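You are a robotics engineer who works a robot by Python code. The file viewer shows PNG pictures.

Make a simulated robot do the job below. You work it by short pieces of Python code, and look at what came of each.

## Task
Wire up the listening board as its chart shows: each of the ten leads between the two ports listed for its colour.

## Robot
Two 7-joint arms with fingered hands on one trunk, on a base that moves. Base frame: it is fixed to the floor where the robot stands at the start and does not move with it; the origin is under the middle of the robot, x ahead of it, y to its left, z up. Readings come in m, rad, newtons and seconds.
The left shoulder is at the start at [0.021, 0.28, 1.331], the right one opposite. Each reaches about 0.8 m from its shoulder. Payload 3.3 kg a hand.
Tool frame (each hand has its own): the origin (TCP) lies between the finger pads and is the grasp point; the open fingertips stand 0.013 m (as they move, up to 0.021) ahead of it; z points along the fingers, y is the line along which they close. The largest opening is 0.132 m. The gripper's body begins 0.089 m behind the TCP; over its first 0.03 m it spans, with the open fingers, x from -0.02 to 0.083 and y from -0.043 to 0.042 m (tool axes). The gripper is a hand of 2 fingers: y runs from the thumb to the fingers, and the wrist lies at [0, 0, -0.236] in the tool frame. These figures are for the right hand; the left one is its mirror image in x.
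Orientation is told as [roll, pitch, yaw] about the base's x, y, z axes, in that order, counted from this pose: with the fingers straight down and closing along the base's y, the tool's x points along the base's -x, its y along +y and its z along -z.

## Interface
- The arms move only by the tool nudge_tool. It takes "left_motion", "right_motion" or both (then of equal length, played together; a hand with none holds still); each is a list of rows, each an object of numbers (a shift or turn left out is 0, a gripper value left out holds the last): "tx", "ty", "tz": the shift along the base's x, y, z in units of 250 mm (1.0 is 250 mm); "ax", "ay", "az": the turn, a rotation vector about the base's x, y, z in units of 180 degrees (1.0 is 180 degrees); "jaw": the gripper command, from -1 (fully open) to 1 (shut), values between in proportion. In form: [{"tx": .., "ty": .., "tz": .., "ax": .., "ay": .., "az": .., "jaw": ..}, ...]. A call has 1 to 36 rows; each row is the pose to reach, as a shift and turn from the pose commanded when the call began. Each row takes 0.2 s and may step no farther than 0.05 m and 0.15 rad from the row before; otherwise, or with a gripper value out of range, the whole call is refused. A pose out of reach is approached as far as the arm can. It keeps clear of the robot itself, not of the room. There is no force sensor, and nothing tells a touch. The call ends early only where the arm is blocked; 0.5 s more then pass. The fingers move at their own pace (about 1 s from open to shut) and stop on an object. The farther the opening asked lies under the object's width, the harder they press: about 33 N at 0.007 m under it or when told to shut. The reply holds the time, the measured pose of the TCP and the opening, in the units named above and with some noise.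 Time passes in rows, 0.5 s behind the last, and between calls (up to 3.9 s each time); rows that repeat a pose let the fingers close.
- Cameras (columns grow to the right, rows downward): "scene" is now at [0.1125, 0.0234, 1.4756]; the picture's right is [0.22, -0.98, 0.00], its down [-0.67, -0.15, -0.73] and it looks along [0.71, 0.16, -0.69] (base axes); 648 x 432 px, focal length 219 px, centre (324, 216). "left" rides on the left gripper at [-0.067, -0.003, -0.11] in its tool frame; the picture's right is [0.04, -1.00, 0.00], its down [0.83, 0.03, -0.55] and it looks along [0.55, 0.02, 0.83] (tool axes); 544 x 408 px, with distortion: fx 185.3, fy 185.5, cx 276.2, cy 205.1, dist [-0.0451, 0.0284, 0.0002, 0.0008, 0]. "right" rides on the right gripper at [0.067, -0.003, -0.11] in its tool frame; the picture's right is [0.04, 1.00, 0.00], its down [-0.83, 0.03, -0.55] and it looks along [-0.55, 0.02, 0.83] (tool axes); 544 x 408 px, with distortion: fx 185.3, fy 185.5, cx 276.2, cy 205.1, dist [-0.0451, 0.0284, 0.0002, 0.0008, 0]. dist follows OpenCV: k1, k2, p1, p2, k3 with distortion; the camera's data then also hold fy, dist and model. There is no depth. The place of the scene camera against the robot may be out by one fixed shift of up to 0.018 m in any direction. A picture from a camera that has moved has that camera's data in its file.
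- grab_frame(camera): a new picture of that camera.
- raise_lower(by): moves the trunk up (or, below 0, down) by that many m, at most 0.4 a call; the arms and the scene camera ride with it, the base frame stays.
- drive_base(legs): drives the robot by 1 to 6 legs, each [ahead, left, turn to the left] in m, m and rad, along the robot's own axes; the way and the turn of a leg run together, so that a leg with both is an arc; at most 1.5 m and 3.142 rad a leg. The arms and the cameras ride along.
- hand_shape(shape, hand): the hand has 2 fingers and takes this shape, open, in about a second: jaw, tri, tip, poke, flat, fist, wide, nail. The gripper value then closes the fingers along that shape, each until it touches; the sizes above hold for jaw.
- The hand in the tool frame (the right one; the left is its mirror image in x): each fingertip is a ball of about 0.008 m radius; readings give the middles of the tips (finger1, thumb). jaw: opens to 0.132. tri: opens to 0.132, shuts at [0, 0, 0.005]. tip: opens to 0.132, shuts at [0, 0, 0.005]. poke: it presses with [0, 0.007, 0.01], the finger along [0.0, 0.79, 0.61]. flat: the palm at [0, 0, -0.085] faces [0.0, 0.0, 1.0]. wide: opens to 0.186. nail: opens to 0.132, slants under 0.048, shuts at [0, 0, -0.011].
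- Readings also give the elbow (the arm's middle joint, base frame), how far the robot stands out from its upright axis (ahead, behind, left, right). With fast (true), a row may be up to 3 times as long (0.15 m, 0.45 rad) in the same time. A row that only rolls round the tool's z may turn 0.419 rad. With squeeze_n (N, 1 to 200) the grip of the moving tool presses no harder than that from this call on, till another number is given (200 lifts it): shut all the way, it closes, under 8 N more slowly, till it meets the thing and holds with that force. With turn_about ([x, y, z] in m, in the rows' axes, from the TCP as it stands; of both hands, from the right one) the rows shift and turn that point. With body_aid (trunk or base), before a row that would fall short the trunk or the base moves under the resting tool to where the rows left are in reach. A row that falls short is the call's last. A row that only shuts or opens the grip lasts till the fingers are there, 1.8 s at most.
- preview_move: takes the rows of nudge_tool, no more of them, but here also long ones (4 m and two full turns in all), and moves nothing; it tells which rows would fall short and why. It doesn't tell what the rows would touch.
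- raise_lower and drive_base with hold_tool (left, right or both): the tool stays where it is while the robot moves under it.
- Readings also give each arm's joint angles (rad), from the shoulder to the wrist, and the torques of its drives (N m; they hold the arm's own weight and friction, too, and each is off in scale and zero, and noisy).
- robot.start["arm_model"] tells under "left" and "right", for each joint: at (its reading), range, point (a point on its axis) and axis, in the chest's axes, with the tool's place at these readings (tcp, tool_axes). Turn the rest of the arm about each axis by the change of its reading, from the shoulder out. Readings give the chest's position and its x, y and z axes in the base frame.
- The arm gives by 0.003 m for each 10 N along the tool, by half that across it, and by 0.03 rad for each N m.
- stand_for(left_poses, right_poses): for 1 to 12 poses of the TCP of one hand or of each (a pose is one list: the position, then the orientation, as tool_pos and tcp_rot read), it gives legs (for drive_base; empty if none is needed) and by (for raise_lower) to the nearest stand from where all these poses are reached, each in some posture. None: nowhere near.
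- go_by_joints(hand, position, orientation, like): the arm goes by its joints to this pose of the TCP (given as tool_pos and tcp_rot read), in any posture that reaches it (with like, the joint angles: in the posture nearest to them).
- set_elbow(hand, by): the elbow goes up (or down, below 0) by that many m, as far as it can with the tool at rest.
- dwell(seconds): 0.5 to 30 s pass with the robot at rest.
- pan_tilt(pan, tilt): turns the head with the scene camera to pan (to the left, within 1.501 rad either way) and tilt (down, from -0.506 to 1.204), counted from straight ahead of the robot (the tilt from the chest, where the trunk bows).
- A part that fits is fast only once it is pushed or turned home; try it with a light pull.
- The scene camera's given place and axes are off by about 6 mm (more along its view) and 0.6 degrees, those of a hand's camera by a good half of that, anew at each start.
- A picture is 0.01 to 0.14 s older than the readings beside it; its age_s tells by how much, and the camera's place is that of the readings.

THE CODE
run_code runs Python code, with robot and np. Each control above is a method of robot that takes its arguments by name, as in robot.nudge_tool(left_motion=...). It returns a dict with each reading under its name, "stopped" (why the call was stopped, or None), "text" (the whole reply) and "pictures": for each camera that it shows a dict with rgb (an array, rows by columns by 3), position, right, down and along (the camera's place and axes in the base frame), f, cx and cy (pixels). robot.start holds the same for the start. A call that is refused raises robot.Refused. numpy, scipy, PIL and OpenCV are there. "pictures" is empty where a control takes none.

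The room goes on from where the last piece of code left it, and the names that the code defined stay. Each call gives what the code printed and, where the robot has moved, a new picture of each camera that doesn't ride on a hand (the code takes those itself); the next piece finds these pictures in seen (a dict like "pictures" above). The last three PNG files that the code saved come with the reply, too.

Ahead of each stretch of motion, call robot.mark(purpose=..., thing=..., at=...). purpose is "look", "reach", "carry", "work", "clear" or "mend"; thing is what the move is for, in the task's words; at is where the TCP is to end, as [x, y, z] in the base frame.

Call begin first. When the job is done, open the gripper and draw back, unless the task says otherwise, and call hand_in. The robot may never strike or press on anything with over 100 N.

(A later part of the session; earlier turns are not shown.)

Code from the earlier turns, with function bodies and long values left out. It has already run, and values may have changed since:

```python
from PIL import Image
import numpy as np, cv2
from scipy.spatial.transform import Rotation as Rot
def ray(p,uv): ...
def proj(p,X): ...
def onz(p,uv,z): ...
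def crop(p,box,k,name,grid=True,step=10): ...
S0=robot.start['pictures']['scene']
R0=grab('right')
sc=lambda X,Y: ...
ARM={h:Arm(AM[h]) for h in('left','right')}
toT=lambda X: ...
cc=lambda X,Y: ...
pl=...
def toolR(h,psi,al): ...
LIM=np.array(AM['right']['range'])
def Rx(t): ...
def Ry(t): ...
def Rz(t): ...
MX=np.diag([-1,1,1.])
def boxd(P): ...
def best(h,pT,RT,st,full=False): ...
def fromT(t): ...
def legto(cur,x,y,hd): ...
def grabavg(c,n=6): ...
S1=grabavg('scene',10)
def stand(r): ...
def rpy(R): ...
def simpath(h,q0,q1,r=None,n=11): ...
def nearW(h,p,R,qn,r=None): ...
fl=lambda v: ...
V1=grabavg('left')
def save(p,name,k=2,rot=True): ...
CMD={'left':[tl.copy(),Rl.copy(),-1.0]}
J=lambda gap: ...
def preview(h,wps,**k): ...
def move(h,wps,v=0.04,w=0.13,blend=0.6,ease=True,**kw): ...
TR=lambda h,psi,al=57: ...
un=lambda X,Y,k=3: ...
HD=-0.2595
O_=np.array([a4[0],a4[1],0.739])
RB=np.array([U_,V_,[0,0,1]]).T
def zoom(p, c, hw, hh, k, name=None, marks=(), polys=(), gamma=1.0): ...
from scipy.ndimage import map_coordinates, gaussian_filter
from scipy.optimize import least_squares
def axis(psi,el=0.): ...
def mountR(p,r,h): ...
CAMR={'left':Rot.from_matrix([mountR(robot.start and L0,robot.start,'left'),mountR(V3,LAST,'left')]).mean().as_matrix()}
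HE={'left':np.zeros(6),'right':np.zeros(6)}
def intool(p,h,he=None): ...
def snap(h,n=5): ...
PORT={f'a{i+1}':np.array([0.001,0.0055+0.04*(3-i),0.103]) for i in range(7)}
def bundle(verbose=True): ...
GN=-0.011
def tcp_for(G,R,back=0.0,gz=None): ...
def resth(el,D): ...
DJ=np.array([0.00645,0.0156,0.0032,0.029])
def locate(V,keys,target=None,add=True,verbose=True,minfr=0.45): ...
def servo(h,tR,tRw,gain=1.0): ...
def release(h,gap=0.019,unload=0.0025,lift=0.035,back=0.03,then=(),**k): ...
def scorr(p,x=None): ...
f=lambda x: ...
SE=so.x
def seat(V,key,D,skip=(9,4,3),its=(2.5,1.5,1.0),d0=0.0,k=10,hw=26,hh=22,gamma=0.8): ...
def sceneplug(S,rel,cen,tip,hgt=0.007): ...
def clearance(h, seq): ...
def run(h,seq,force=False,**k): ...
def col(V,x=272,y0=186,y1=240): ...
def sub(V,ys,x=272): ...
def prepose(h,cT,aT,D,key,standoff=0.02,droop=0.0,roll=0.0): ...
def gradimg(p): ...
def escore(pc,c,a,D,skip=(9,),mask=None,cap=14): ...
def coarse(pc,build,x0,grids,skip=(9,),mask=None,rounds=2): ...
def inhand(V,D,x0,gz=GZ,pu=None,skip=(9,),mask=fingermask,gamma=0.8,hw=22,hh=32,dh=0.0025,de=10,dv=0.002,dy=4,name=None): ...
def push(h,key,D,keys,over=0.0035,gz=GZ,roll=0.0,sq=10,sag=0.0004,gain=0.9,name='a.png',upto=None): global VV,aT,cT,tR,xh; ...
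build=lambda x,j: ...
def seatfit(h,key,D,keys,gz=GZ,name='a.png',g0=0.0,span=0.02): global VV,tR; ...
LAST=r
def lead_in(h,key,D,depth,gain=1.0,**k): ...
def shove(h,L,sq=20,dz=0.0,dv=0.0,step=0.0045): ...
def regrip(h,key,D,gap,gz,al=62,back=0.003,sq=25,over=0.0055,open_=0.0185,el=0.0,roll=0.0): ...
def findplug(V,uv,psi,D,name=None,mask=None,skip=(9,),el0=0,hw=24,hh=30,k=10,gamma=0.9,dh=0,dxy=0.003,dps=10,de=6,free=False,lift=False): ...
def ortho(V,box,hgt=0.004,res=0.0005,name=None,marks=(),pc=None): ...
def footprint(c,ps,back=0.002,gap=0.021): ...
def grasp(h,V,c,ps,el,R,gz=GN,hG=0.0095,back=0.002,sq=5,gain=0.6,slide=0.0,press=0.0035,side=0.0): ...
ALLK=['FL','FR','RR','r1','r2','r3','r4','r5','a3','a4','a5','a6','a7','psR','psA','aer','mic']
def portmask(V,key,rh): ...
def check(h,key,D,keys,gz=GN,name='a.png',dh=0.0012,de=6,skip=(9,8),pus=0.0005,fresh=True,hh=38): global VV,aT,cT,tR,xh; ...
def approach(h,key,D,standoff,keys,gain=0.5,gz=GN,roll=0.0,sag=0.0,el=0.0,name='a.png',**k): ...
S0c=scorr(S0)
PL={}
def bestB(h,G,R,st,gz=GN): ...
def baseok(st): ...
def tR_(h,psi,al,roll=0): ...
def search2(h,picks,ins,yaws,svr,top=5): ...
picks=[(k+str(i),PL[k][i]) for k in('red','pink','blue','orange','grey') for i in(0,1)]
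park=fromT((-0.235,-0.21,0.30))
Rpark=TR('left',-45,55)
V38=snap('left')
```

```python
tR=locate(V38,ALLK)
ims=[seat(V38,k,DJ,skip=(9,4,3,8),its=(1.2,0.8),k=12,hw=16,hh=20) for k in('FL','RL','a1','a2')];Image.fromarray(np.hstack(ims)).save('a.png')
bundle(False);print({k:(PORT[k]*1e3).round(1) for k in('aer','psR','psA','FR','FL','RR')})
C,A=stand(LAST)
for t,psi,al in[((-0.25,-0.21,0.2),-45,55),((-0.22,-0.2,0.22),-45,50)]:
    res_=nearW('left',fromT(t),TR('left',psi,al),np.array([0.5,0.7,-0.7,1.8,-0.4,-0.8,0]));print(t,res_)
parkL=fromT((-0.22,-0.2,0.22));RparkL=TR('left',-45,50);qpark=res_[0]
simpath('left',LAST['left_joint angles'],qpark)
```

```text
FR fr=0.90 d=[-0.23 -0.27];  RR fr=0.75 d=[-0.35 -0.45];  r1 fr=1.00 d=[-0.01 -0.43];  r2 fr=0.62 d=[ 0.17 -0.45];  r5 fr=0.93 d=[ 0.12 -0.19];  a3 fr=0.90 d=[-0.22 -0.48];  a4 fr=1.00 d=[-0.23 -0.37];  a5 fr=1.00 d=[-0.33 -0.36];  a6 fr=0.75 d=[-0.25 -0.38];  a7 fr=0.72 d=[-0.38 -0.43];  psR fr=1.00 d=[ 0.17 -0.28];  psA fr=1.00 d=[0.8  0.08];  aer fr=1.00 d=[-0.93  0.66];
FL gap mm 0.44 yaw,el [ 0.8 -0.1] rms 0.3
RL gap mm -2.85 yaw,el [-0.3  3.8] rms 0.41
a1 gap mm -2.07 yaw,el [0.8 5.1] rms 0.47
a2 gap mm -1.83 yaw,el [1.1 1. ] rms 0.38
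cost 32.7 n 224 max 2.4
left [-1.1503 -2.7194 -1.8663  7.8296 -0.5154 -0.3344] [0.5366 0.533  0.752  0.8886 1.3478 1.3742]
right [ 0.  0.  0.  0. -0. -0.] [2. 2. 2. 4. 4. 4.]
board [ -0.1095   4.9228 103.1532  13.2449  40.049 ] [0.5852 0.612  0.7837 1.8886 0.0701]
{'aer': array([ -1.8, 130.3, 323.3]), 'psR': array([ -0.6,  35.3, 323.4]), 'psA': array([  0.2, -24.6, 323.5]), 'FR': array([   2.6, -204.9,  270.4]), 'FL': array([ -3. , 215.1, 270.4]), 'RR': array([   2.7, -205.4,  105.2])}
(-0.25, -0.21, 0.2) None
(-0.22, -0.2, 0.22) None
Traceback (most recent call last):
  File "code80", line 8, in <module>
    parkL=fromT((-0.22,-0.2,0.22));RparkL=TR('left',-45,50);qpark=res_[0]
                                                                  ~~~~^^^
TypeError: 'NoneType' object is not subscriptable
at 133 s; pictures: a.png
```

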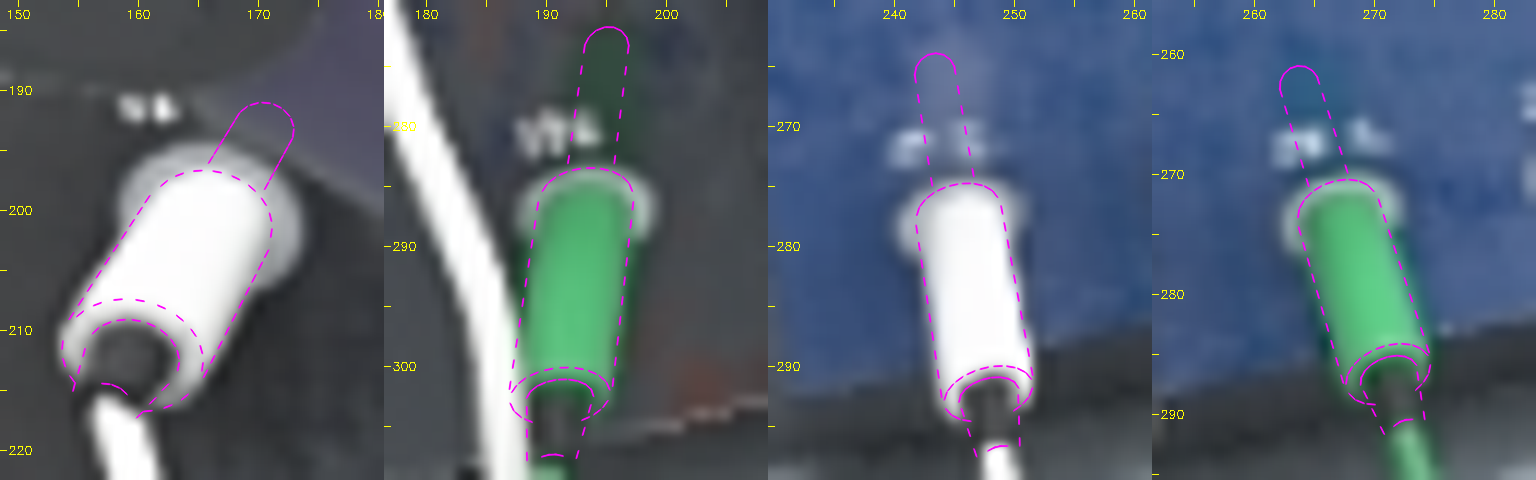

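```python
C,A=stand(LAST)
for pc_,psi,al in[((0.38,0.2,-0.25),-10,65),((0.40,0.18,-0.22),-15,62),((0.40,0.24,-0.24),0,62)]:
    Rp_=toolR('left',-0.965+np.radians(psi),np.radians(al));res_=nearW('left',C+A@np.array(pc_),Rp_,np.array([0.4,0.7,-0.6,1.9,-0.4,-0.8,0]));print(pc_,toT(C+A@np.array(pc_)),res_)
parkL=C+A@np.array((0.40,0.18,-0.22));RparkL=toolR('left',-0.965+np.radians(-15),np.radians(62));qpark=nearW('left',parkL,RparkL,np.array([0.4,0.7,-0.6,1.9,-0.4,-0.8,0]))[0]
simpath('left',LAST['left_joint angles'],qpark)
```

```text
(0.38, 0.2, -0.25) [-0.2698 -0.3099  0.1813] (array([ 1.9785,  0.5363, -1.9504,  2.3384, -1.23  , -0.3257,  1.5901]), np.float64(0.17490530421972617), array([-0.2154, -0.0834,  0.5301]))
(0.4, 0.18, -0.22) [-0.2669 -0.3387  0.2107] (array([ 1.9963,  0.5419, -1.8615,  2.2869, -1.24  , -0.2845,  1.4639]), np.float64(0.22608000000000006), array([-0.217 , -0.081 ,  0.5366]))
(0.4, 0.24, -0.24) [-0.2283 -0.2928  0.1906] (array([ 2.0297,  0.5979, -2.0128,  2.3261, -1.25  , -0.3571,  1.6843]), np.float64(0.18720379745071014), array([-0.2137, -0.063 ,  0.5376]))
0.0 tcp [-0.13  0.1   0.31] wr [-0.25  0.12  0.52] el [-0.46  0.2   0.64] chest [ 0.21  0.6  -0.12] [0.11 0.54 0.08]
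0.1 tcp [-0.14  0.06  0.26] wr [-0.24  0.12  0.47] el [-0.43  0.23  0.59] chest [ 0.24  0.57 -0.17] [0.12 0.54 0.03]
0.2 tcp [-0.14  0.01  0.22] wr [-0.22  0.09  0.43] el [-0.4   0.24  0.54] chest [ 0.27  0.52 -0.21] [ 0.15  0.53 -0.01]
0.3 tcp [-0.16 -0.05  0.19] wr [-0.22  0.05  0.39] el [-0.35  0.24  0.49] chest [ 0.3   0.47 -0.24] [ 0.18  0.51 -0.04]
0.4 tcp [-0.18 -0.12  0.17] wr [-0.21  0.    0.38] el [-0.31  0.22  0.46] chest [ 0.33  0.41 -0.26] [ 0.21  0.47 -0.06]
0.5 tcp [-0.2  -0.18  0.17] wr [-0.22 -0.05  0.37] el [-0.27  0.18  0.44] chest [ 0.35  0.35 -0.26] [ 0.25  0.43 -0.07]
0.6 tcp [-0.22 -0.23  0.17] wr [-0.23 -0.1   0.37] el [-0.24  0.13  0.43] chest [ 0.36  0.29 -0.26] [ 0.27  0.38 -0.06]
0.7 tcp [-0.25 -0.27  0.18] wr [-0.25 -0.15  0.38] el [-0.21  0.08  0.44] chest [ 0.37  0.25 -0.25] [ 0.29  0.33 -0.05]
0.8 tcp [-0.26 -0.3   0.18] wr [-0.27 -0.19  0.39] el [-0.2   0.02  0.47] chest [ 0.38  0.21 -0.25] [ 0.29  0.29 -0.04]
0.9 tcp [-0.27 -0.32  0.2 ] wr [-0.3  -0.22  0.41] el [-0.2  -0.03  0.5 ] chest [ 0.39  0.19 -0.24] [ 0.29  0.24 -0.03]
1.0 tcp [-0.27 -0.34  0.21] wr [-0.33 -0.25  0.42] el [-0.22 -0.08  0.54] chest [ 0.4   0.18 -0.22] [ 0.29  0.21 -0.01]
at 133 s; pictures: none, as the robot has not moved
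```

```python
crop(S0,(40,250,260,432),5,'a.png')
print([toT(onz(S0c,u,0)).round(3) for u in((83,431),(140,372),(205,305))])
for q in([0.2,0.25,-0.3,1.9,-0.2,-1.5,0.4],[0.5,0.3,-0.5,1.9,-0.5,-1.4,0.6],[0.6,0.4,-0.8,2.0,-0.7,-1.1,0.6]):
    p,R,Ps,_=ARM['left'].fk(np.array(q),True);print(q,'tcp',p.round(2),'elbow',Ps[3].round(2),'z',R[:,2].round(2),toT(C+A@p).round(2))
qpark=np.array([0.5,0.3,-0.5,1.9,-0.5,-1.4,0.6]);simpath('left',LAST['left_joint angles'],qpark)
```

```text
[array([-1.256,  0.75 , -0.739]), array([-0.983,  0.745, -0.739]), array([-0.54 ,  0.736, -0.739])]
[0.2, 0.25, -0.3, 1.9, -0.2, -1.5, 0.4] tcp [ 0.46  0.26 -0.38] elbow [ 0.1   0.34 -0.27] z [ 0.55  0.1  -0.83] [-0.17 -0.31  0.04]
[0.5, 0.3, -0.5, 1.9, -0.5, -1.4, 0.6] tcp [ 0.53  0.19 -0.28] elbow [ 0.17  0.35 -0.23] z [ 0.77 -0.02 -0.64] [-0.16 -0.42  0.15]
[0.6, 0.4, -0.8, 2.0, -0.7, -1.1, 0.6] tcp [ 0.48  0.06 -0.28] elbow [ 0.19  0.37 -0.22] z [ 0.72 -0.38 -0.58] [-0.29 -0.47  0.15]
0.0 tcp [-0.13  0.1   0.31] wr [-0.25  0.12  0.52] el [-0.46  0.2   0.64] chest [ 0.21  0.6  -0.12] [0.11 0.54 0.08]
0.1 tcp [-0.09  0.05  0.29] wr [-0.22  0.09  0.48] el [-0.41  0.21  0.6 ] chest [ 0.28  0.59 -0.15] [0.15 0.54 0.04]
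0.2 tcp [-0.06 -0.01  0.26] wr [-0.19  0.06  0.44] el [-0.36  0.22  0.56] chest [ 0.34  0.56 -0.17] [0.19 0.53 0.01]
0.3 tcp [-0.04 -0.07  0.24] wr [-0.18  0.02  0.41] el [-0.32  0.21  0.51] chest [ 0.4   0.53 -0.19] [ 0.23  0.51 -0.03]
0.4 tcp [-0.03 -0.14  0.22] wr [-0.17 -0.03  0.37] el [-0.29  0.19  0.46] chest [ 0.45  0.49 -0.21] [ 0.26  0.48 -0.06]
0.5 tcp [-0.03 -0.2   0.21] wr [-0.18 -0.08  0.35] el [-0.26  0.17  0.4 ] chest [ 0.49  0.44 -0.22] [ 0.29  0.44 -0.09]
0.6 tcp [-0.04 -0.25  0.2 ] wr [-0.19 -0.12  0.32] el [-0.25  0.13  0.35] chest [ 0.52  0.39 -0.23] [ 0.31  0.39 -0.11]
0.7 tcp [-0.06 -0.3   0.18] wr [-0.21 -0.17  0.31] el [-0.25  0.09  0.3 ] chest [ 0.54  0.35 -0.24] [ 0.33  0.34 -0.12]
0.8 tcp [-0.08 -0.35  0.17] wr [-0.23 -0.22  0.3 ] el [-0.27  0.04  0.26] chest [ 0.55  0.3  -0.25] [ 0.34  0.29 -0.13]
0.9 tcp [-0.12 -0.39  0.16] wr [-0.26 -0.26  0.3 ] el [-0.29 -0.01  0.23] chest [ 0.55  0.24 -0.27] [ 0.35  0.24 -0.13]
1.0 tcp [-0.16 -0.42  0.15] wr [-0.29 -0.3   0.31] el [-0.33 -0.06  0.2 ] chest [ 0.53  0.19 -0.28] [ 0.35  0.19 -0.13]
at 133 s; pictures: a.png
```

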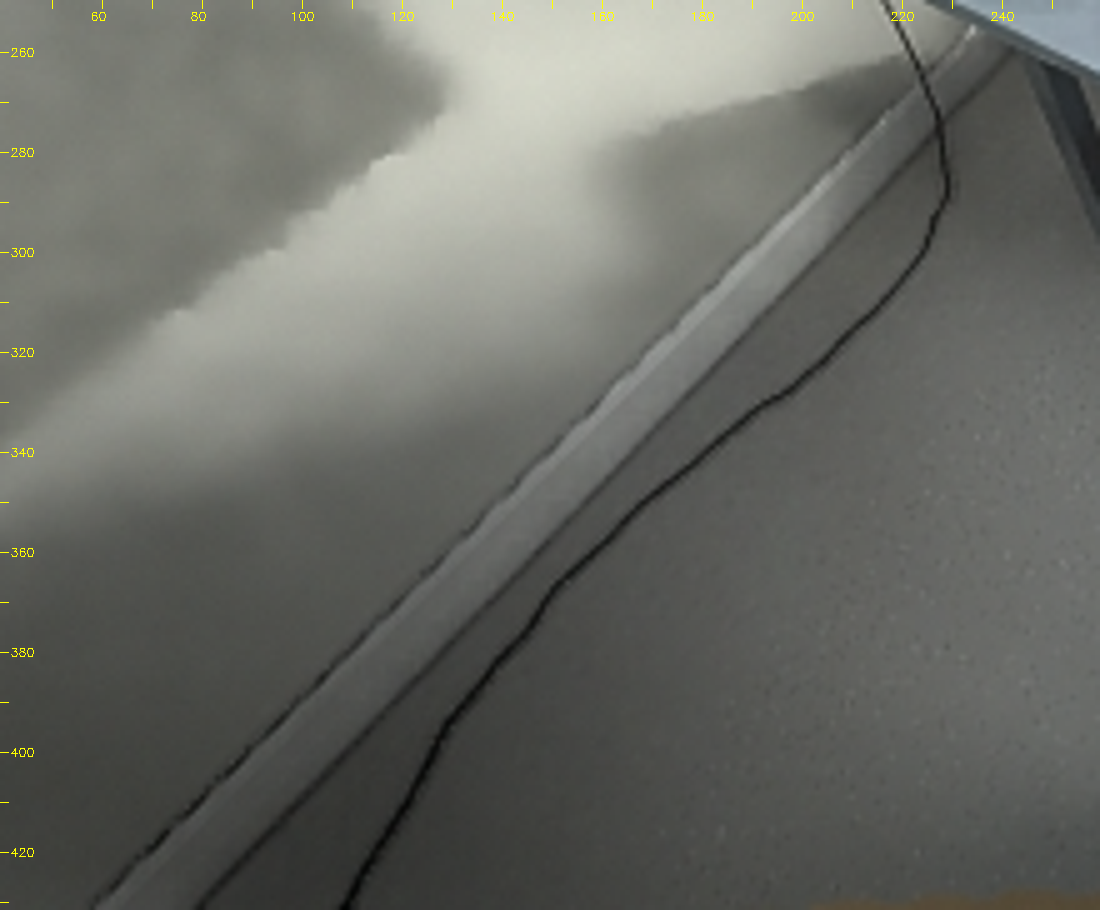

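```python
from scipy.optimize import minimize
qn=np.array(LAST['left_joint angles']);wall=np.array([np.sin(0.7),np.cos(0.7),0])
def bodypts(h,q):
    p,R,Ps,_=ARM[h].fk(q,True);sx=-1 if h=='left' else 1
    return np.array([Ps[3],(Ps[3]+Ps[4])/2,Ps[4],Ps[5],p-0.11*R[:,2],p+R@[0.07*sx,0,-0.11],p]),np.array([0.065,0.05,0.05,0.05,0.05,0.025,0.05])
def cost(q):
    P,rad=bodypts('left',q);c_=0.02*((q-qn)**2).sum()
    c_+=400*(np.maximum(P@wall+rad-0.45,0)**2).sum()+400*(np.maximum(-0.30-(P[:,2]-rad*0.5),0)**2).sum()+400*(np.maximum(0.05+rad-boxd(P),0)**2).sum()+400*(np.maximum(0.0-P[:,1],0)**2).sum()
    for s in np.linspace(0.1,0.9,7):
        P,rad=bodypts('left',qn*(1-s)+q*s);T=(C+P@A.T-O_)@RB
        c_+=200*(np.maximum(T[:,0]+rad+0.05,0)**2).sum()+200*(np.maximum(0.12-T[:,2],0)**2).sum()+200*(np.maximum(0.02+rad-boxd(P),0)**2).sum()
    return c_
outs=[]
for q0 in([0.6,0.4,-0.8,2.0,-0.7,-1.1,0.6],[1.2,0.6,-1.5,2.1,-0.5,-0.3,0.8],[0.2,0.5,-0.6,2.2,-0.3,-0.5,0.8]):
    s=minimize(cost,q0,bounds=[(a+0.25,b-0.2) for a,b in LIM],method='L-BFGS-B',options=dict(maxiter=60));outs.append((s.fun,s.x));P,rad=bodypts('left',s.x);print(round(s.fun,3),s.x.round(2),'wall',(P@wall+rad).max().round(3),'tcp',P[-1].round(2),'elbow',P[0].round(2))
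qpark=min(outs,key=lambda o:o[0])[1];simpath('left',qn,qpark)
```

```text
0.075 [-0.09  0.83 -0.59  2.15 -0.31  0.13  0.84] wall 0.45 tcp [ 0.31  0.08 -0.28] elbow [ 0.02  0.48 -0.21]
0.075 [-0.1   0.84 -0.56  2.16 -0.33  0.12  0.87] wall 0.451 tcp [ 0.31  0.09 -0.28] elbow [ 0.02  0.49 -0.21]
0.075 [-0.08  0.83 -0.58  2.15 -0.32  0.13  0.85] wall 0.45 tcp [ 0.31  0.08 -0.28] elbow [ 0.02  0.48 -0.21]
0.0 tcp [-0.13  0.1   0.31] wr [-0.25  0.12  0.52] el [-0.46  0.2   0.64] chest [ 0.21  0.6  -0.12] [0.11 0.54 0.08]
0.1 tcp [-0.13  0.04  0.27] wr [-0.22  0.09  0.48] el [-0.41  0.21  0.62] chest [ 0.25  0.56 -0.17] [0.14 0.54 0.04]
0.2 tcp [-0.14 -0.01  0.23] wr [-0.21  0.07  0.44] el [-0.37  0.21  0.59] chest [ 0.28  0.51 -0.21] [0.17 0.53 0.  ]
0.3 tcp [-0.17 -0.07  0.19] wr [-0.2   0.04  0.4 ] el [-0.33  0.2   0.55] chest [ 0.3   0.45 -0.24] [ 0.2   0.51 -0.04]
0.4 tcp [-0.2  -0.12  0.16] wr [-0.2   0.01  0.36] el [-0.3   0.2   0.51] chest [ 0.31  0.39 -0.27] [ 0.22  0.49 -0.08]
0.5 tcp [-0.24 -0.17  0.14] wr [-0.21 -0.02  0.32] el [-0.29  0.19  0.46] chest [ 0.31  0.33 -0.29] [ 0.23  0.46 -0.12]
0.6 tcp [-0.28 -0.21  0.13] wr [-0.23 -0.04  0.28] el [-0.28  0.18  0.41] chest [ 0.31  0.27 -0.31] [ 0.23  0.43 -0.15]
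0.7 tcp [-0.32 -0.25  0.12] wr [-0.25 -0.06  0.25] el [-0.28  0.17  0.36] chest [ 0.31  0.21 -0.31] [ 0.23  0.4  -0.19]
0.8 tcp [-0.35 -0.29  0.13] wr [-0.28 -0.09  0.22] el [-0.3   0.16  0.32] chest [ 0.31  0.16 -0.3 ] [ 0.23  0.36 -0.21]
0.9 tcp [-0.38 -0.32  0.14] wr [-0.31 -0.11  0.2 ] el [-0.32  0.15  0.27] chest [ 0.3   0.12 -0.29] [ 0.22  0.33 -0.24]
1.0 tcp [-0.4  -0.35  0.16] wr [-0.34 -0.13  0.18] el [-0.35  0.14  0.23] chest [ 0.31  0.08 -0.28] [ 0.21  0.29 -0.25]
at 133 s; pictures: none, as the robot has not moved
```

```python
p,R=ARM['left'].fk(qpark);parkL=C+A@p;RparkL=A@R
robot.mark(purpose='clear',thing='white lead',at=fl(parkL))
r=robot.go_by_joints(hand='left',position=fl(parkL),orientation=rpy(RparkL),like=fl(qpark));LAST=r;print(r['stopped'],r['left_joint angles'],r['stands out'])
def drive_to(pts):
    global LAST
    cur=np.array(LAST['robot x, y, heading']);legs=[]
    for u,v,yaw in pts:
        w=fromT((u,v,0));legs.append(legto(cur,w[0],w[1],HD+yaw));cur=np.array([w[0],w[1],HD+yaw])
    r=robot.drive_base(legs=legs);LAST=r;b=r['robot x, y, heading'];print(r['clock'],r['stopped'],toT(np.array([b[0],b[1],0]))[:2],b[2]-HD);return r
if not r['stopped'] and np.abs(np.array(r['left_joint angles'])-qpark).max()<0.25:
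    robot.mark(purpose='reach',thing='red lead',at=fl(fromT(PL['red'][0][0])))
    r=drive_to([(-0.735,0.0,0.0),(-0.72,0.225,0.70)])
    r=robot.raise_lower(by=0.04);LAST=r
    r=robot.pan_tilt(pan=-1.08,tilt=0.72);LAST=r;print(r['text'])
```

```text
None [-0.084, 0.841, -0.59, 2.157, -0.309, 0.133, 0.85] [0.381, 0.296, 0.563, 0.341]
141.0 None [-0.7275  0.2206] 0.7025
clock: 144.6
left_tool_pos: [0.526, 0.7395, 0.9381]
left_tcp_rot: [1.458, -0.313, -2.231]
left_finger_gap: 0.02
left_shape: nail
left_fingertips: [[-0.0005, 0.0185, -0.0108], [-0.0002, -0.0188, -0.0114]]
left_joint angles: [-0.12, 0.801, -0.52, 2.149, -0.377, 0.133, 0.841]
left_joint torques: [3.68, 4.49, 3.08, 5.02, 0.81, 0.63, 0.08]
left_elbow: [0.0942, 0.9747, 1.0096]
right_tool_pos: [0.6247, 0.6026, 1.2737]
right_tcp_rot: [-0.003, 0.002, 0.442]
right_finger_gap: 0.1316
right_shape: jaw
right_fingertips: [[-0.0003, 0.0749, 0.0055], [0.0007, -0.074, 0.0058]]
right_joint angles: [2.889, -0.223, -2.428, 1.229, -1.04, 1.555, 1.274]
right_joint torques: [10.77, 9.09, -0.2, -2.97, 0.03, 0.14, -0.1]
right_elbow: [0.4787, 0.4066, 1.4856]
trunk travel left (down, up): [-0.504, 0.257]
robot x, y, heading: [0.2812, 0.5329, 0.442]
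stands out: [0.38, 0.295, 0.556, 0.341]
chest position: [0.2891, 0.5371, 1.2216]
chest axes: [[0.9029, 0.4293, -0.0211], [-0.4295, 0.9031, -0.0014], [0.0184, 0.0103, 0.9998]]
head pan, tilt: [-1.08, 0.719]
at 145 s; pictures: scene
```

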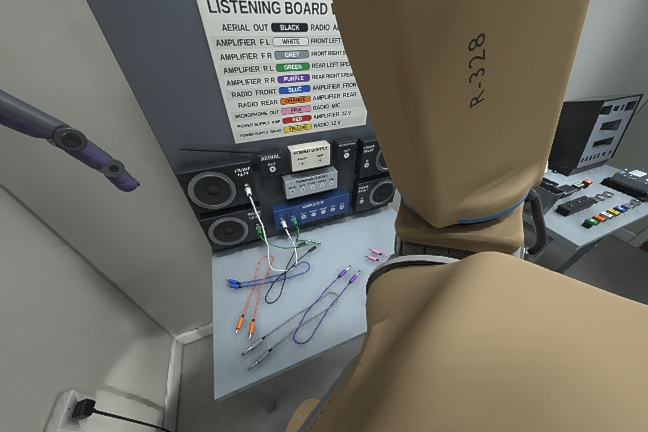

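```python
S6r=grabavg('scene',10);S6=scorr(S6r)
crop(S6,(205,150,400,385),5,'a.png')
im=crop(S6,(235,135,395,235),8,'b.png')
for k,v in PORT.items():
    u=proj(S6,fromT(v));cv2.drawMarker(im,(int((u[0]-235+.5)*8),int((u[1]-135+.5)*8)),(255,0,0),cv2.MARKER_CROSS,8,1)
Image.fromarray(im).save('b.png')
ortho(None,(-0.44,0.05,-0.25,0.42),res=0.0006,pc=S6,name='c.png');
```

```text
at 145 s; pictures: a.png, b.png, c.png
```

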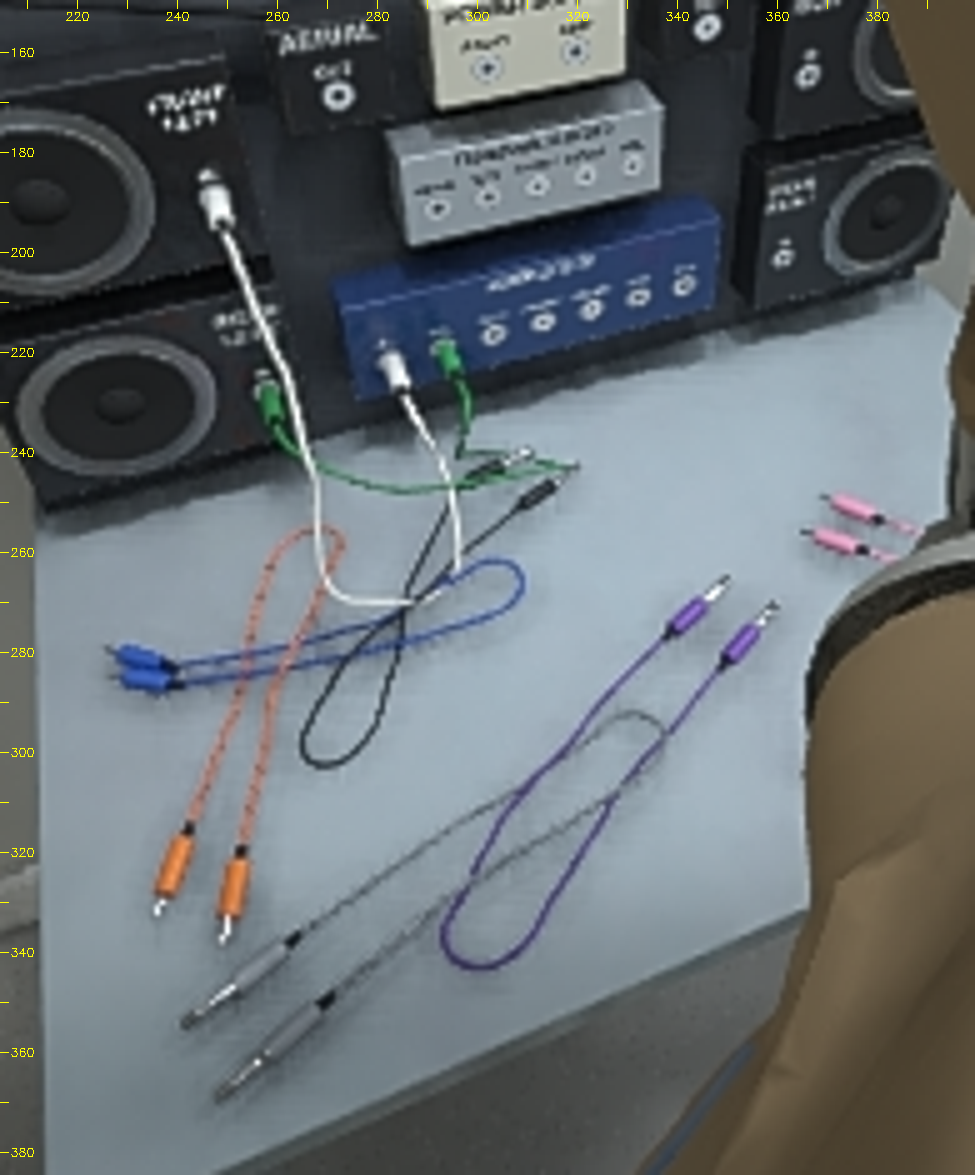

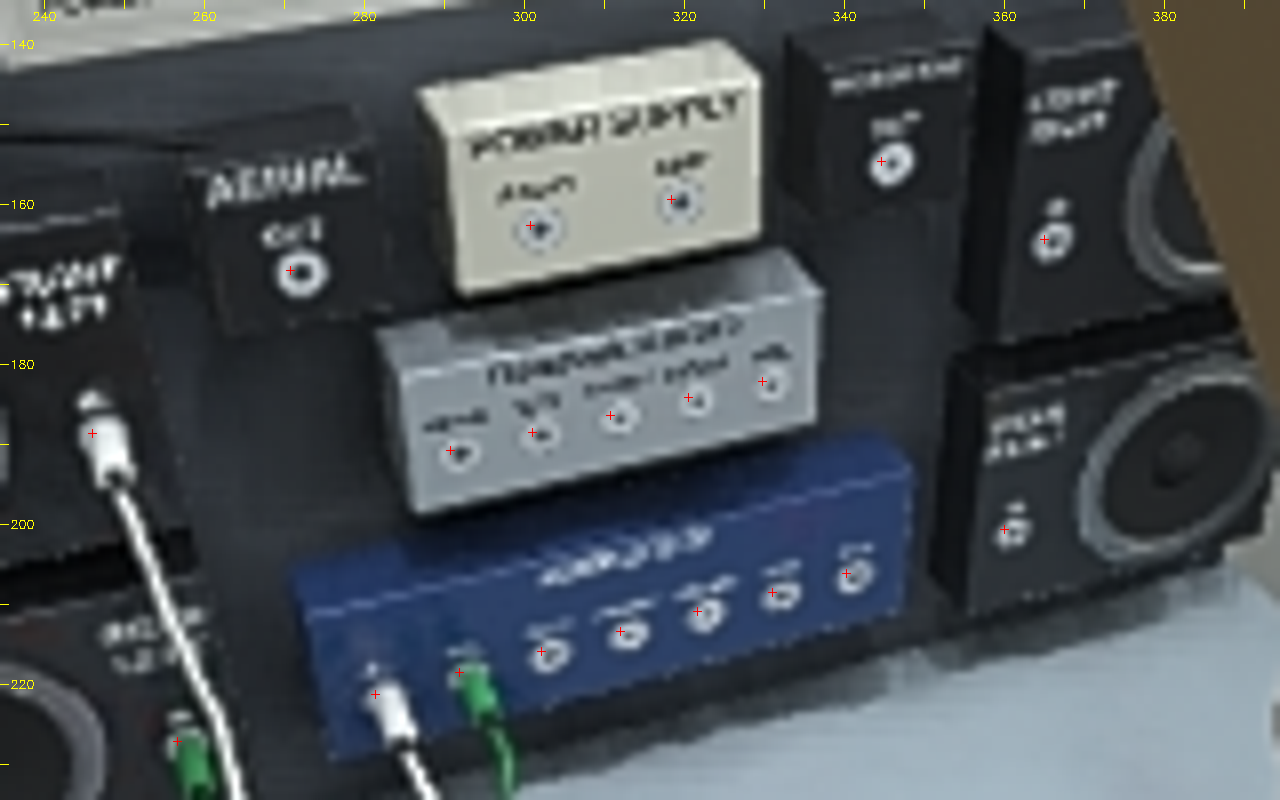

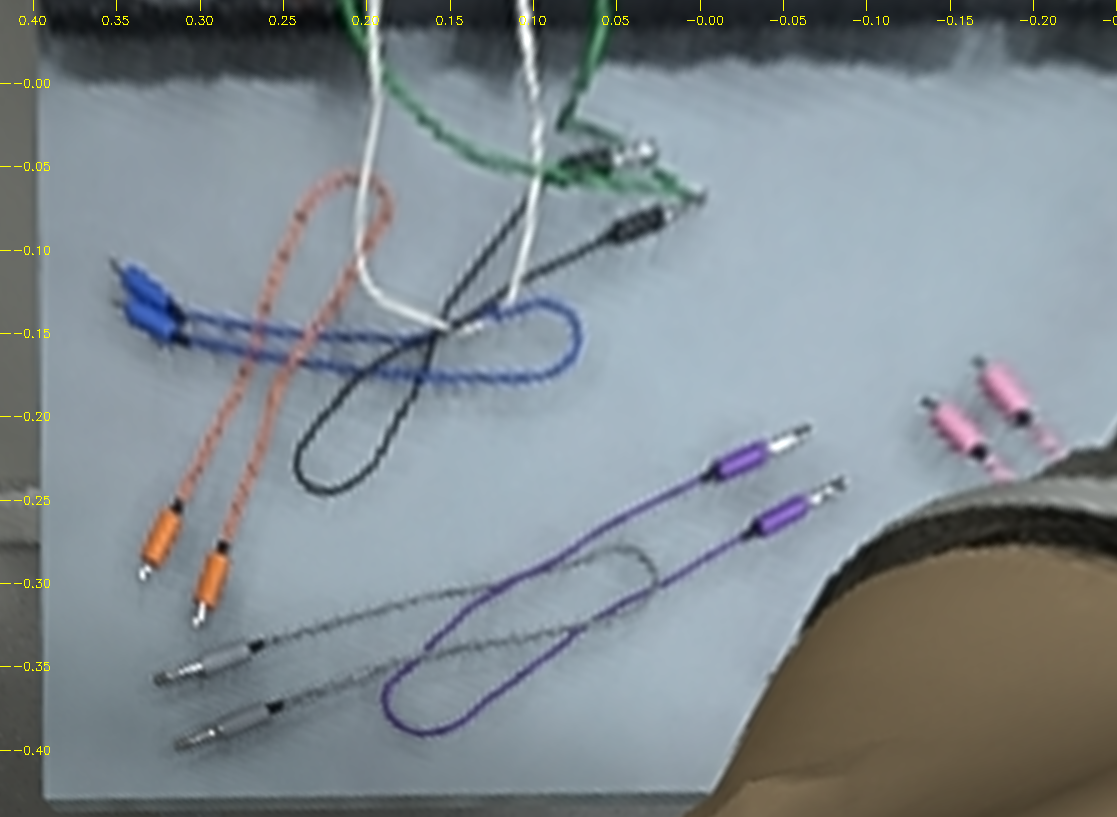

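```python
def fixscene(Sraw,keys):
    S=scorr(Sraw);ob=[]
    for k in keys:
        u=proj(S,fromT(PORT[k]));g=Sraw['rgb'].mean(2);best_=None
        for du in np.arange(-2.5,2.6,0.25):
            for dv in np.arange(-2.5,2.6,0.25):
                th=np.linspace(0,2*np.pi,12,endpoint=False);ring=proj(S,fromT(PORT[k])+0.0062*np.c_[0*th,np.cos(th),np.sin(th)]@RB.T)+[du,dv]
                v=map_coordinates(g,[ring[:,1],ring[:,0]],order=1);s_=np.percentile(v,25)-map_coordinates(g,[[u[1]+dv],[u[0]+du]],order=1)[0]*0.5
                if best_ is None or s_>best_[0]:best_=(s_,u+[du,dv])
        ob.append((fromT(PORT[k]),best_[1]))
    f=lambda x:np.r_[(x[:3]-SE[:3])/0.005,(x[3:]-SE[3:])/0.002,np.concatenate([(proj(scorr(Sraw,x),X)-uv)/0.3 for X,uv in ob])]
    so=least_squares(f,SE,x_scale=1e-3,loss='soft_l1');print('scene fix',(so.x*1e3).round(1),np.abs(so.fun[6:]).max().round(1));return so.x
SEA=SE.copy();SE=fixscene(S6r,['aer','mic','FR','RR','a3','a4','a5','a6','a7','psR','psA']);SEB=SE.copy();S6=scorr(S6r)
c,ps=PL['red'][0];Rg=TR('right',ps,57);preR=tcp_for(c+[0.02,0.0,0.07],Rg,0.02,gz=GN)
res_=nearW('right',preR,Rg,np.array([0.9,0.9,-1.3,1.5,-0.6,0.0,-0.6]));print(res_);qR=res_[0]
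simpath('right',LAST['right_joint angles'],qR)
for k,roll in(('a3',25),('psA',0)):print(nearW('right',fromT(PORT[k]+[-0.02,0,0]),RB@tR_('right',0,62,roll),qR))
```

```text
scene fix [ -5.3 -18.2 -12.3   0.   -3.2  -4.3] 1.1
(array([ 0.6454,  1.8591, -1.705 ,  1.8346, -0.36  ,  0.5644, -1.3205]), np.float64(0.6786842836729825), array([-0.3683, -0.2185,  0.5271]))
0.0 tcp [-0.42  0.37  0.54] wr [-0.42  0.37  0.77] el [-0.51  0.15  0.75] chest [ 0.33 -0.09  0.06] [ 0.32 -0.09  0.3 ]
0.1 tcp [-0.39  0.37  0.49] wr [-0.33  0.37  0.72] el [-0.42  0.14  0.73] chest [ 0.35 -0.1   0.01] [ 0.38 -0.14  0.24]
0.2 tcp [-0.37  0.37  0.43] wr [-0.26  0.36  0.64] el [-0.35  0.13  0.69] chest [ 0.36 -0.12 -0.04] [ 0.43 -0.2   0.17]
0.3 tcp [-0.35  0.36  0.37] wr [-0.21  0.33  0.56] el [-0.29  0.1   0.63] chest [ 0.37 -0.14 -0.1 ] [ 0.46 -0.25  0.08]
0.4 tcp [-0.34  0.34  0.31] wr [-0.17  0.28  0.47] el [-0.25  0.06  0.57] chest [ 0.37 -0.16 -0.16] [ 0.46 -0.31 -0.01]
0.5 tcp [-0.33  0.31  0.25] wr [-0.15  0.22  0.38] el [-0.23  0.01  0.51] chest [ 0.35 -0.19 -0.22] [ 0.43 -0.37 -0.09]
0.6 tcp [-0.33  0.27  0.2 ] wr [-0.16  0.15  0.31] el [-0.24 -0.05  0.46] chest [ 0.33 -0.22 -0.28] [ 0.38 -0.42 -0.16]
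0.7 tcp [-0.32  0.21  0.15] wr [-0.18  0.06  0.26] el [-0.27 -0.11  0.44] chest [ 0.3  -0.27 -0.33] [ 0.31 -0.48 -0.21]
0.8 tcp [-0.32  0.13  0.11] wr [-0.2  -0.03  0.24] el [-0.3  -0.16  0.45] chest [ 0.25 -0.33 -0.37] [ 0.24 -0.53 -0.24]
0.9 tcp [-0.32  0.04  0.08] wr [-0.24 -0.11  0.25] el [-0.34 -0.2   0.48] chest [ 0.19 -0.4  -0.4 ] [ 0.16 -0.57 -0.23]
1.0 tcp [-0.32 -0.06  0.08] wr [-0.27 -0.18  0.28] el [-0.37 -0.22  0.53] chest [ 0.13 -0.48 -0.4 ] [ 0.09 -0.6  -0.2 ]
(array([ 0.8709,  1.475 , -1.3871,  1.5101, -0.39  , -0.0556,  0.8049]), np.float64(1.0032011867086583), array([-0.3065, -0.1663,  0.4512]))
(array([-0.1239,  2.1864, -0.1647,  1.6939, -0.87  ,  0.1514,  1.0444]), np.float64(0.3792195380794392), array([-0.3322, -0.1264,  0.6425]))
at 145 s; pictures: none, as the robot has not moved
```

```python
THING='red lead'
robot.mark(purpose='reach',thing=THING,at=fl(tcp_for(c,Rg,gz=GN)))
r=robot.hand_shape(shape='nail',hand='right');LAST=r
r=robot.go_by_joints(hand='right',position=fl(preR),orientation=rpy(Rg),like=fl(qR));LAST=r;print(r['stopped'],r['right_joint angles'],r['right_fingertips'],r['clock'])
CMD['right']=[preR.copy(),Rg.copy(),-1.0]
g=grabavg('right');MR=[mountR(R0,robot.start,'right'),mountR(g,r,'right')]
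CAMR['right']=MX@CAMR['left']@np.diag([1,1,1.]);print(Rot.from_matrix(MR).mean().as_matrix())
Mn=np.array([[0.04,-0.8325,-0.5527],[0.9992,0.0333,0.0221],[0,-0.5532,0.8331]]);Uu,_,Vv=np.linalg.svd(Mn);CAMR['right']=Uu@Vv;print(CAMR['right'])
W1=snap('right');save(W1,'a.png',3)
```

```text
None [0.597, 1.876, -1.677, 1.862, -0.333, 0.559, -1.307] [[-0.0003, 0.0749, 0.0055], [0.0007, -0.074, 0.0058]] 149.9
[[ 0.0416 -0.8324 -0.5526]
 [ 0.9991  0.0346  0.0232]
 [-0.0002 -0.5531  0.8331]]
[[ 0.04   -0.8324 -0.5527]
 [ 0.9992  0.0333  0.0221]
 [ 0.     -0.5531  0.8331]]
at 150 s; pictures: scene, a.png
```

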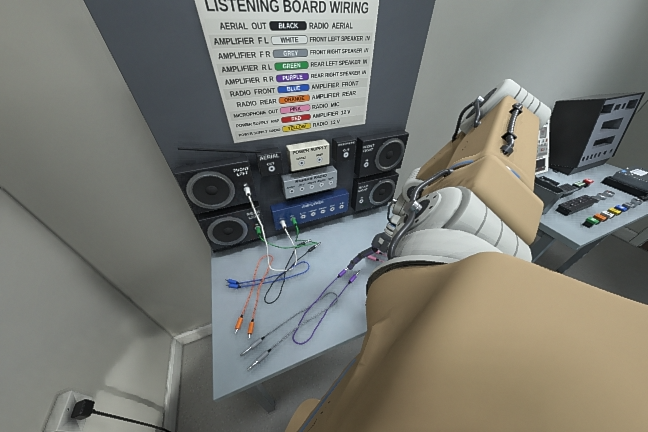

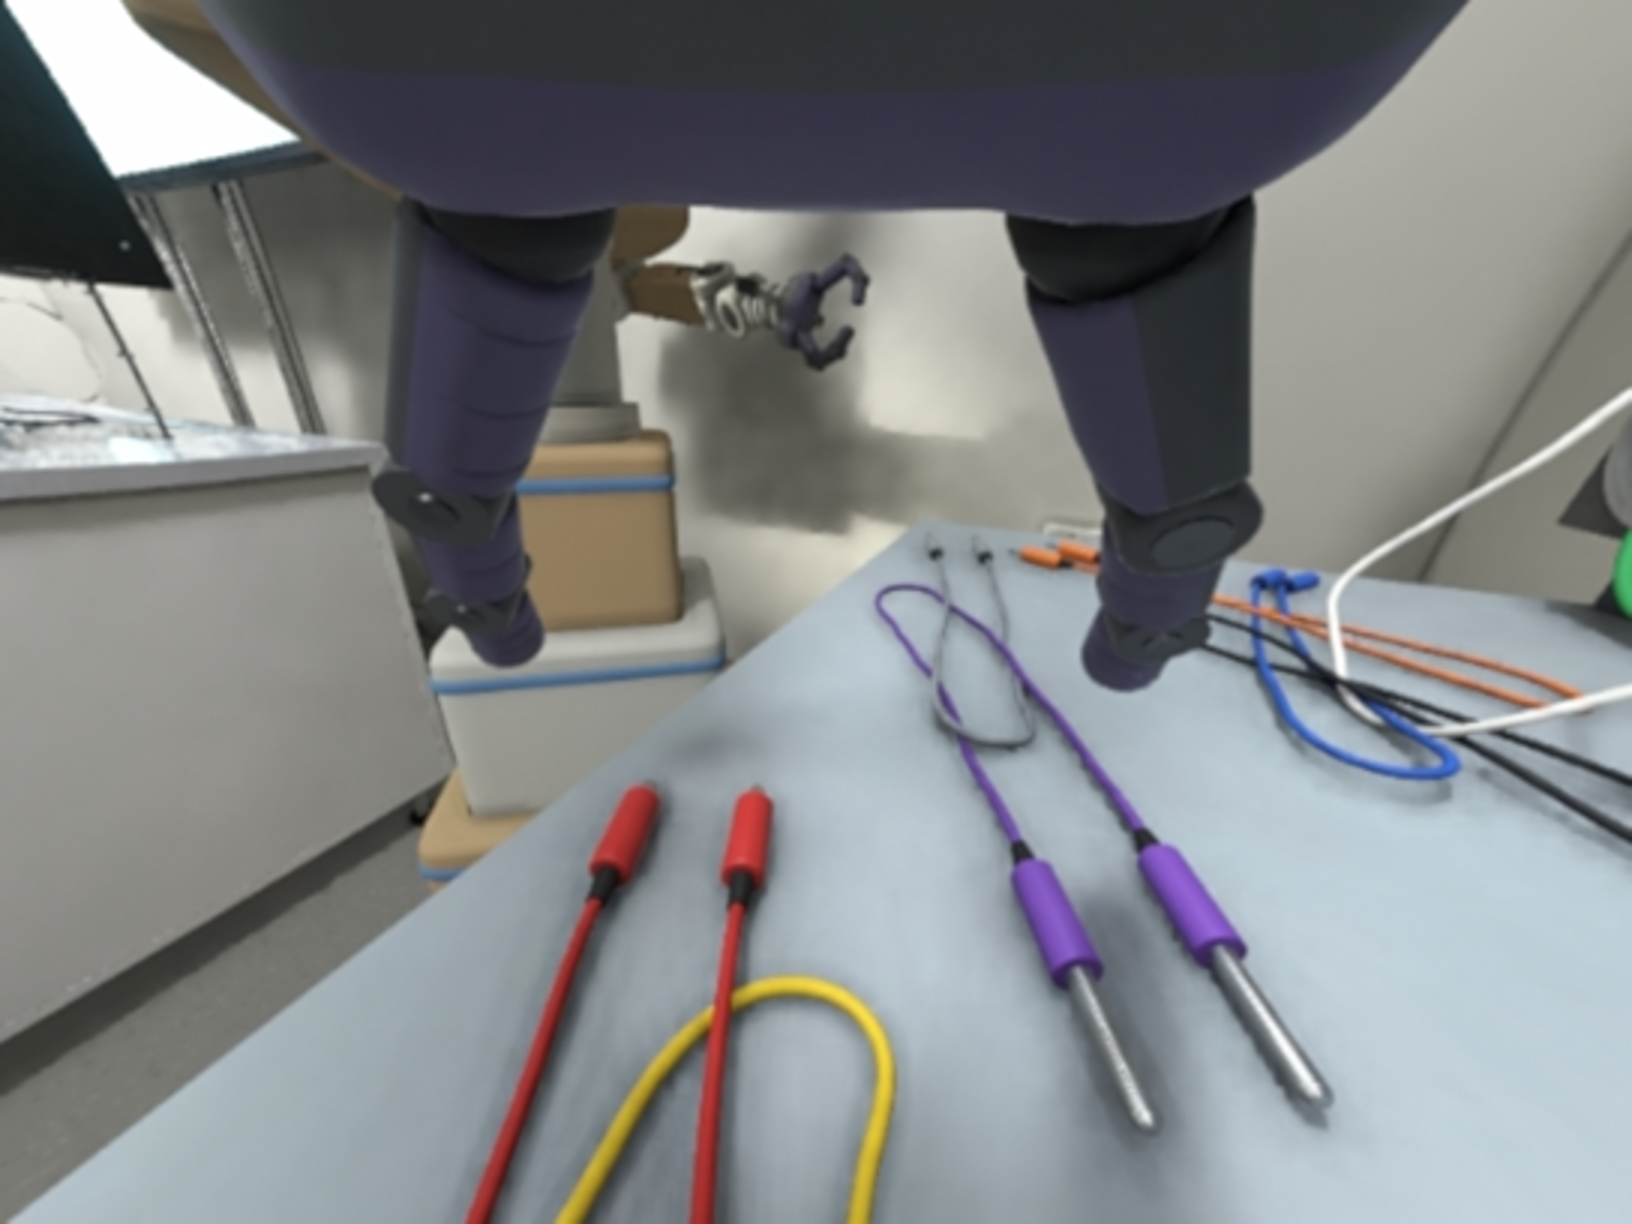

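```python
zoom(W1,(270,235),130,65,5,'b.png')
def f(x):
    pc=intool(W1,'right',x);pl_=intool(V1,'left')
    o=[x[:3]/0.002,x[3:]/0.004]
    # same finger spots seen by the calibrated left camera, mirrored in x; depth from the known tip places
    for uvL,uvR,y,z in(((507,655),(1121,657),0.0745,0.005),((1115,627),(507,633),-0.0745,0.005)):
        d=ray(pl_,un(*uvL));t=(0-pl_['position'][0])/d[0];X=pl_['position']+t*d;print(X) if not x.any() else None
        o.append((proj(pc,MX@X)-un(*uvR))/0.7)
    return np.concatenate(o)
so=least_squares(f,np.zeros(6),x_scale=1e-3);print(so.x*1e3,so.fun[6:]);HE['right']=so.x.copy()
DR=np.array([0.0065,0.0156,0.00275,0.0105]);ims=[]
for uv,p0_ in(((249,279),116),((208,277.5),116)):
    c_,ps_,el_,im=findplug(W1,uv,p0_,DR,free=True,skip=(9,),hw=24,hh=30);ims.append(im)
c_,ps_,el_,im=findplug(W1,(352.5,307),-56,DJ,hw=24,hh=30);ims.append(im);print(PL['purple'][1],PL['red'])
Image.fromarray(np.hstack(ims)).save('a.png')
```

```text
[ 0.     -0.0766  0.0073]
[0.     0.0741 0.0051]
[-0.0773  1.5343 -1.1243 -1.4834 -0.3255  0.4104] [-0.0008 -0.1918  0.2008  0.2883]
plug [-0.3434 -0.059   0.0076] psi,el [114.7   2.1] [ 6.25 14.58  2.67  7.45] rms 0.2 score 55.0
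plug [-0.3773 -0.0759  0.0081] psi,el [112.2   4. ] [ 5.95 14.48  2.73  7.88] rms 0.2 score 52.8
plug [-0.2577 -0.0446  0.0081] psi,el [-65.2   4.2] [] rms 0.42 score 36.1
(array([-0.2601, -0.0432,  0.007 ]), np.float64(-56.43796844224649)) [(array([-0.3466, -0.0575,  0.007 ]), np.float64(115.70393348110505)), (array([-0.3812, -0.0758,  0.007 ]), np.float64(115.77190564781125))]
at 150 s; pictures: b.png, a.png
```

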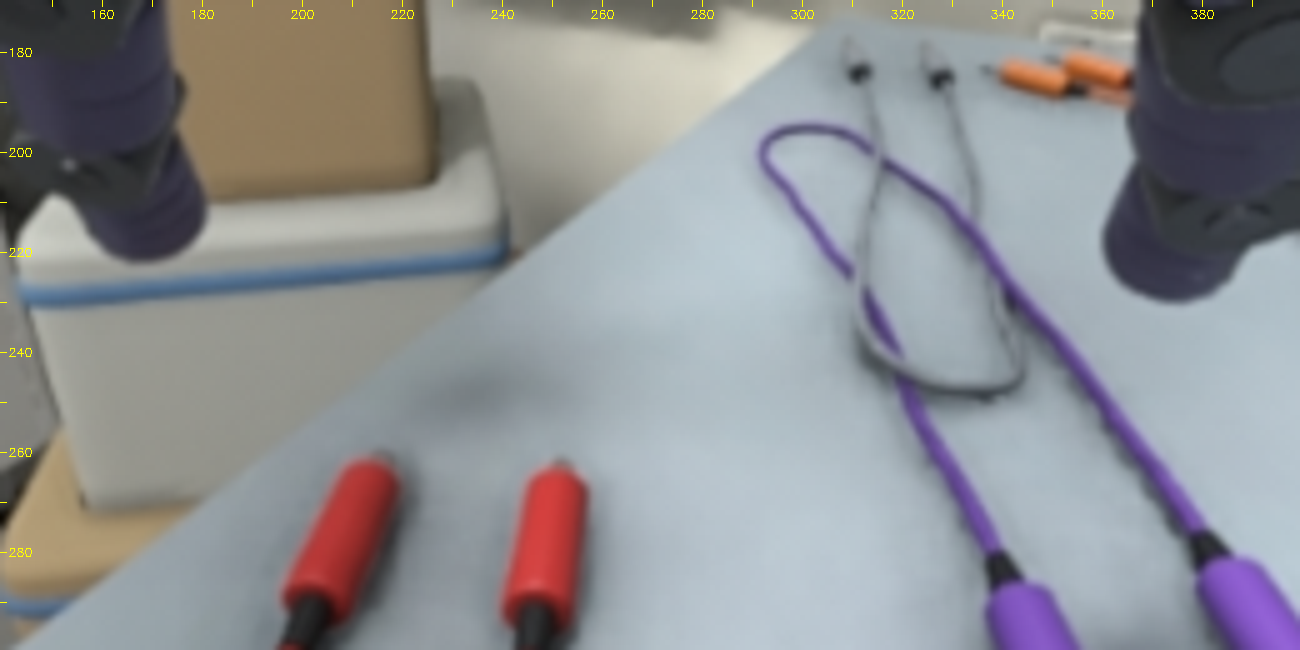

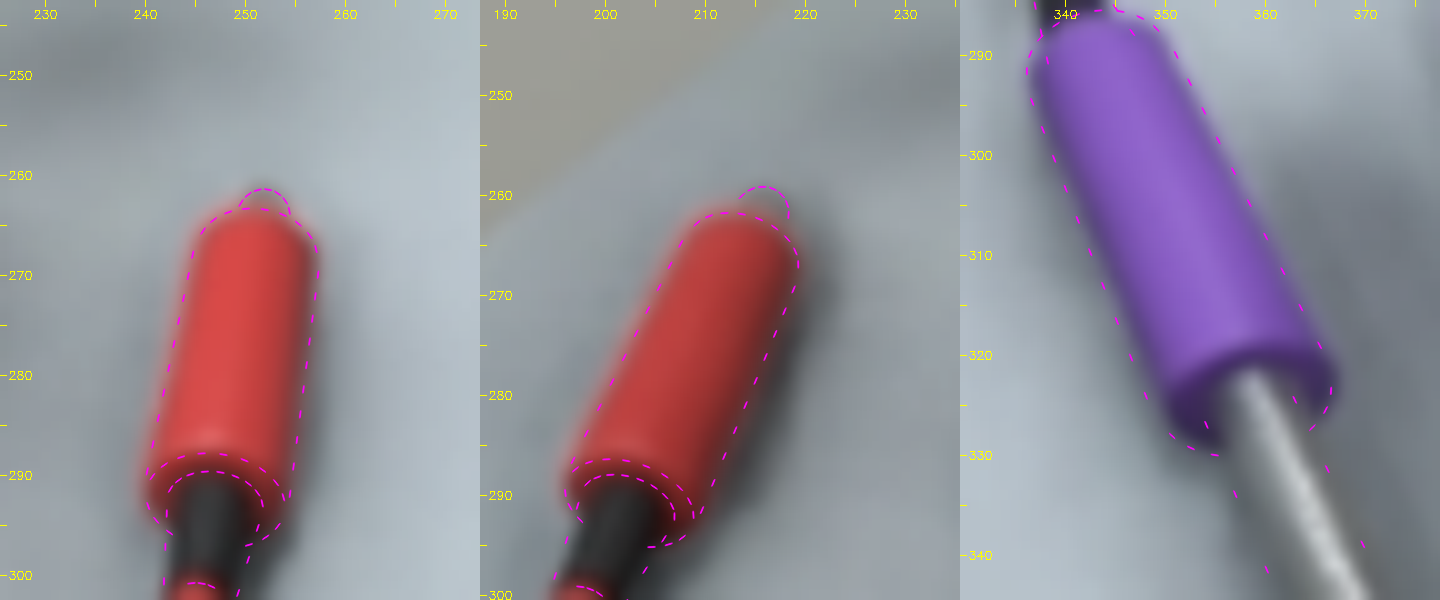

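```python
DR=np.array([0.00645,0.0156,0.00275,0.009])
c0_=np.array([-0.3434,-0.059,0.007]);c1_=np.array([-0.3773,-0.0759,0.007]);ps=114.5
Rg=TR('right',ps,57);a=RB.T@axis(np.radians(ps));l=np.array([-a[1],a[0],0])
gapc=(c0_+c1_)/2;Gs=gapc-0.036*l;Gs[2]=0.034
r=move('right',[(tcp_for(Gs,Rg,gz=0.007),Rg,J(0.056))],v=0.02,squeeze_n=5);print(r['right_fingertips'])
W2=snap('right');save(W2,'a.png',3)
```

```text
t=151.4 rows=5 T=[-0.3267 -0.0557  0.0396] err(mm)=[-0.7  0.2 -0.3] rot=[0.003 0.006 0.006] gap=0.0719 q=[0.579, 1.735, -1.77, 1.761, -0.208, 0.518, -1.281]
[[-0.0007, 0.0376, -0.0021], [0.0005, -0.0464, 0.0037]]
at 151 s; pictures: scene, a.png
```

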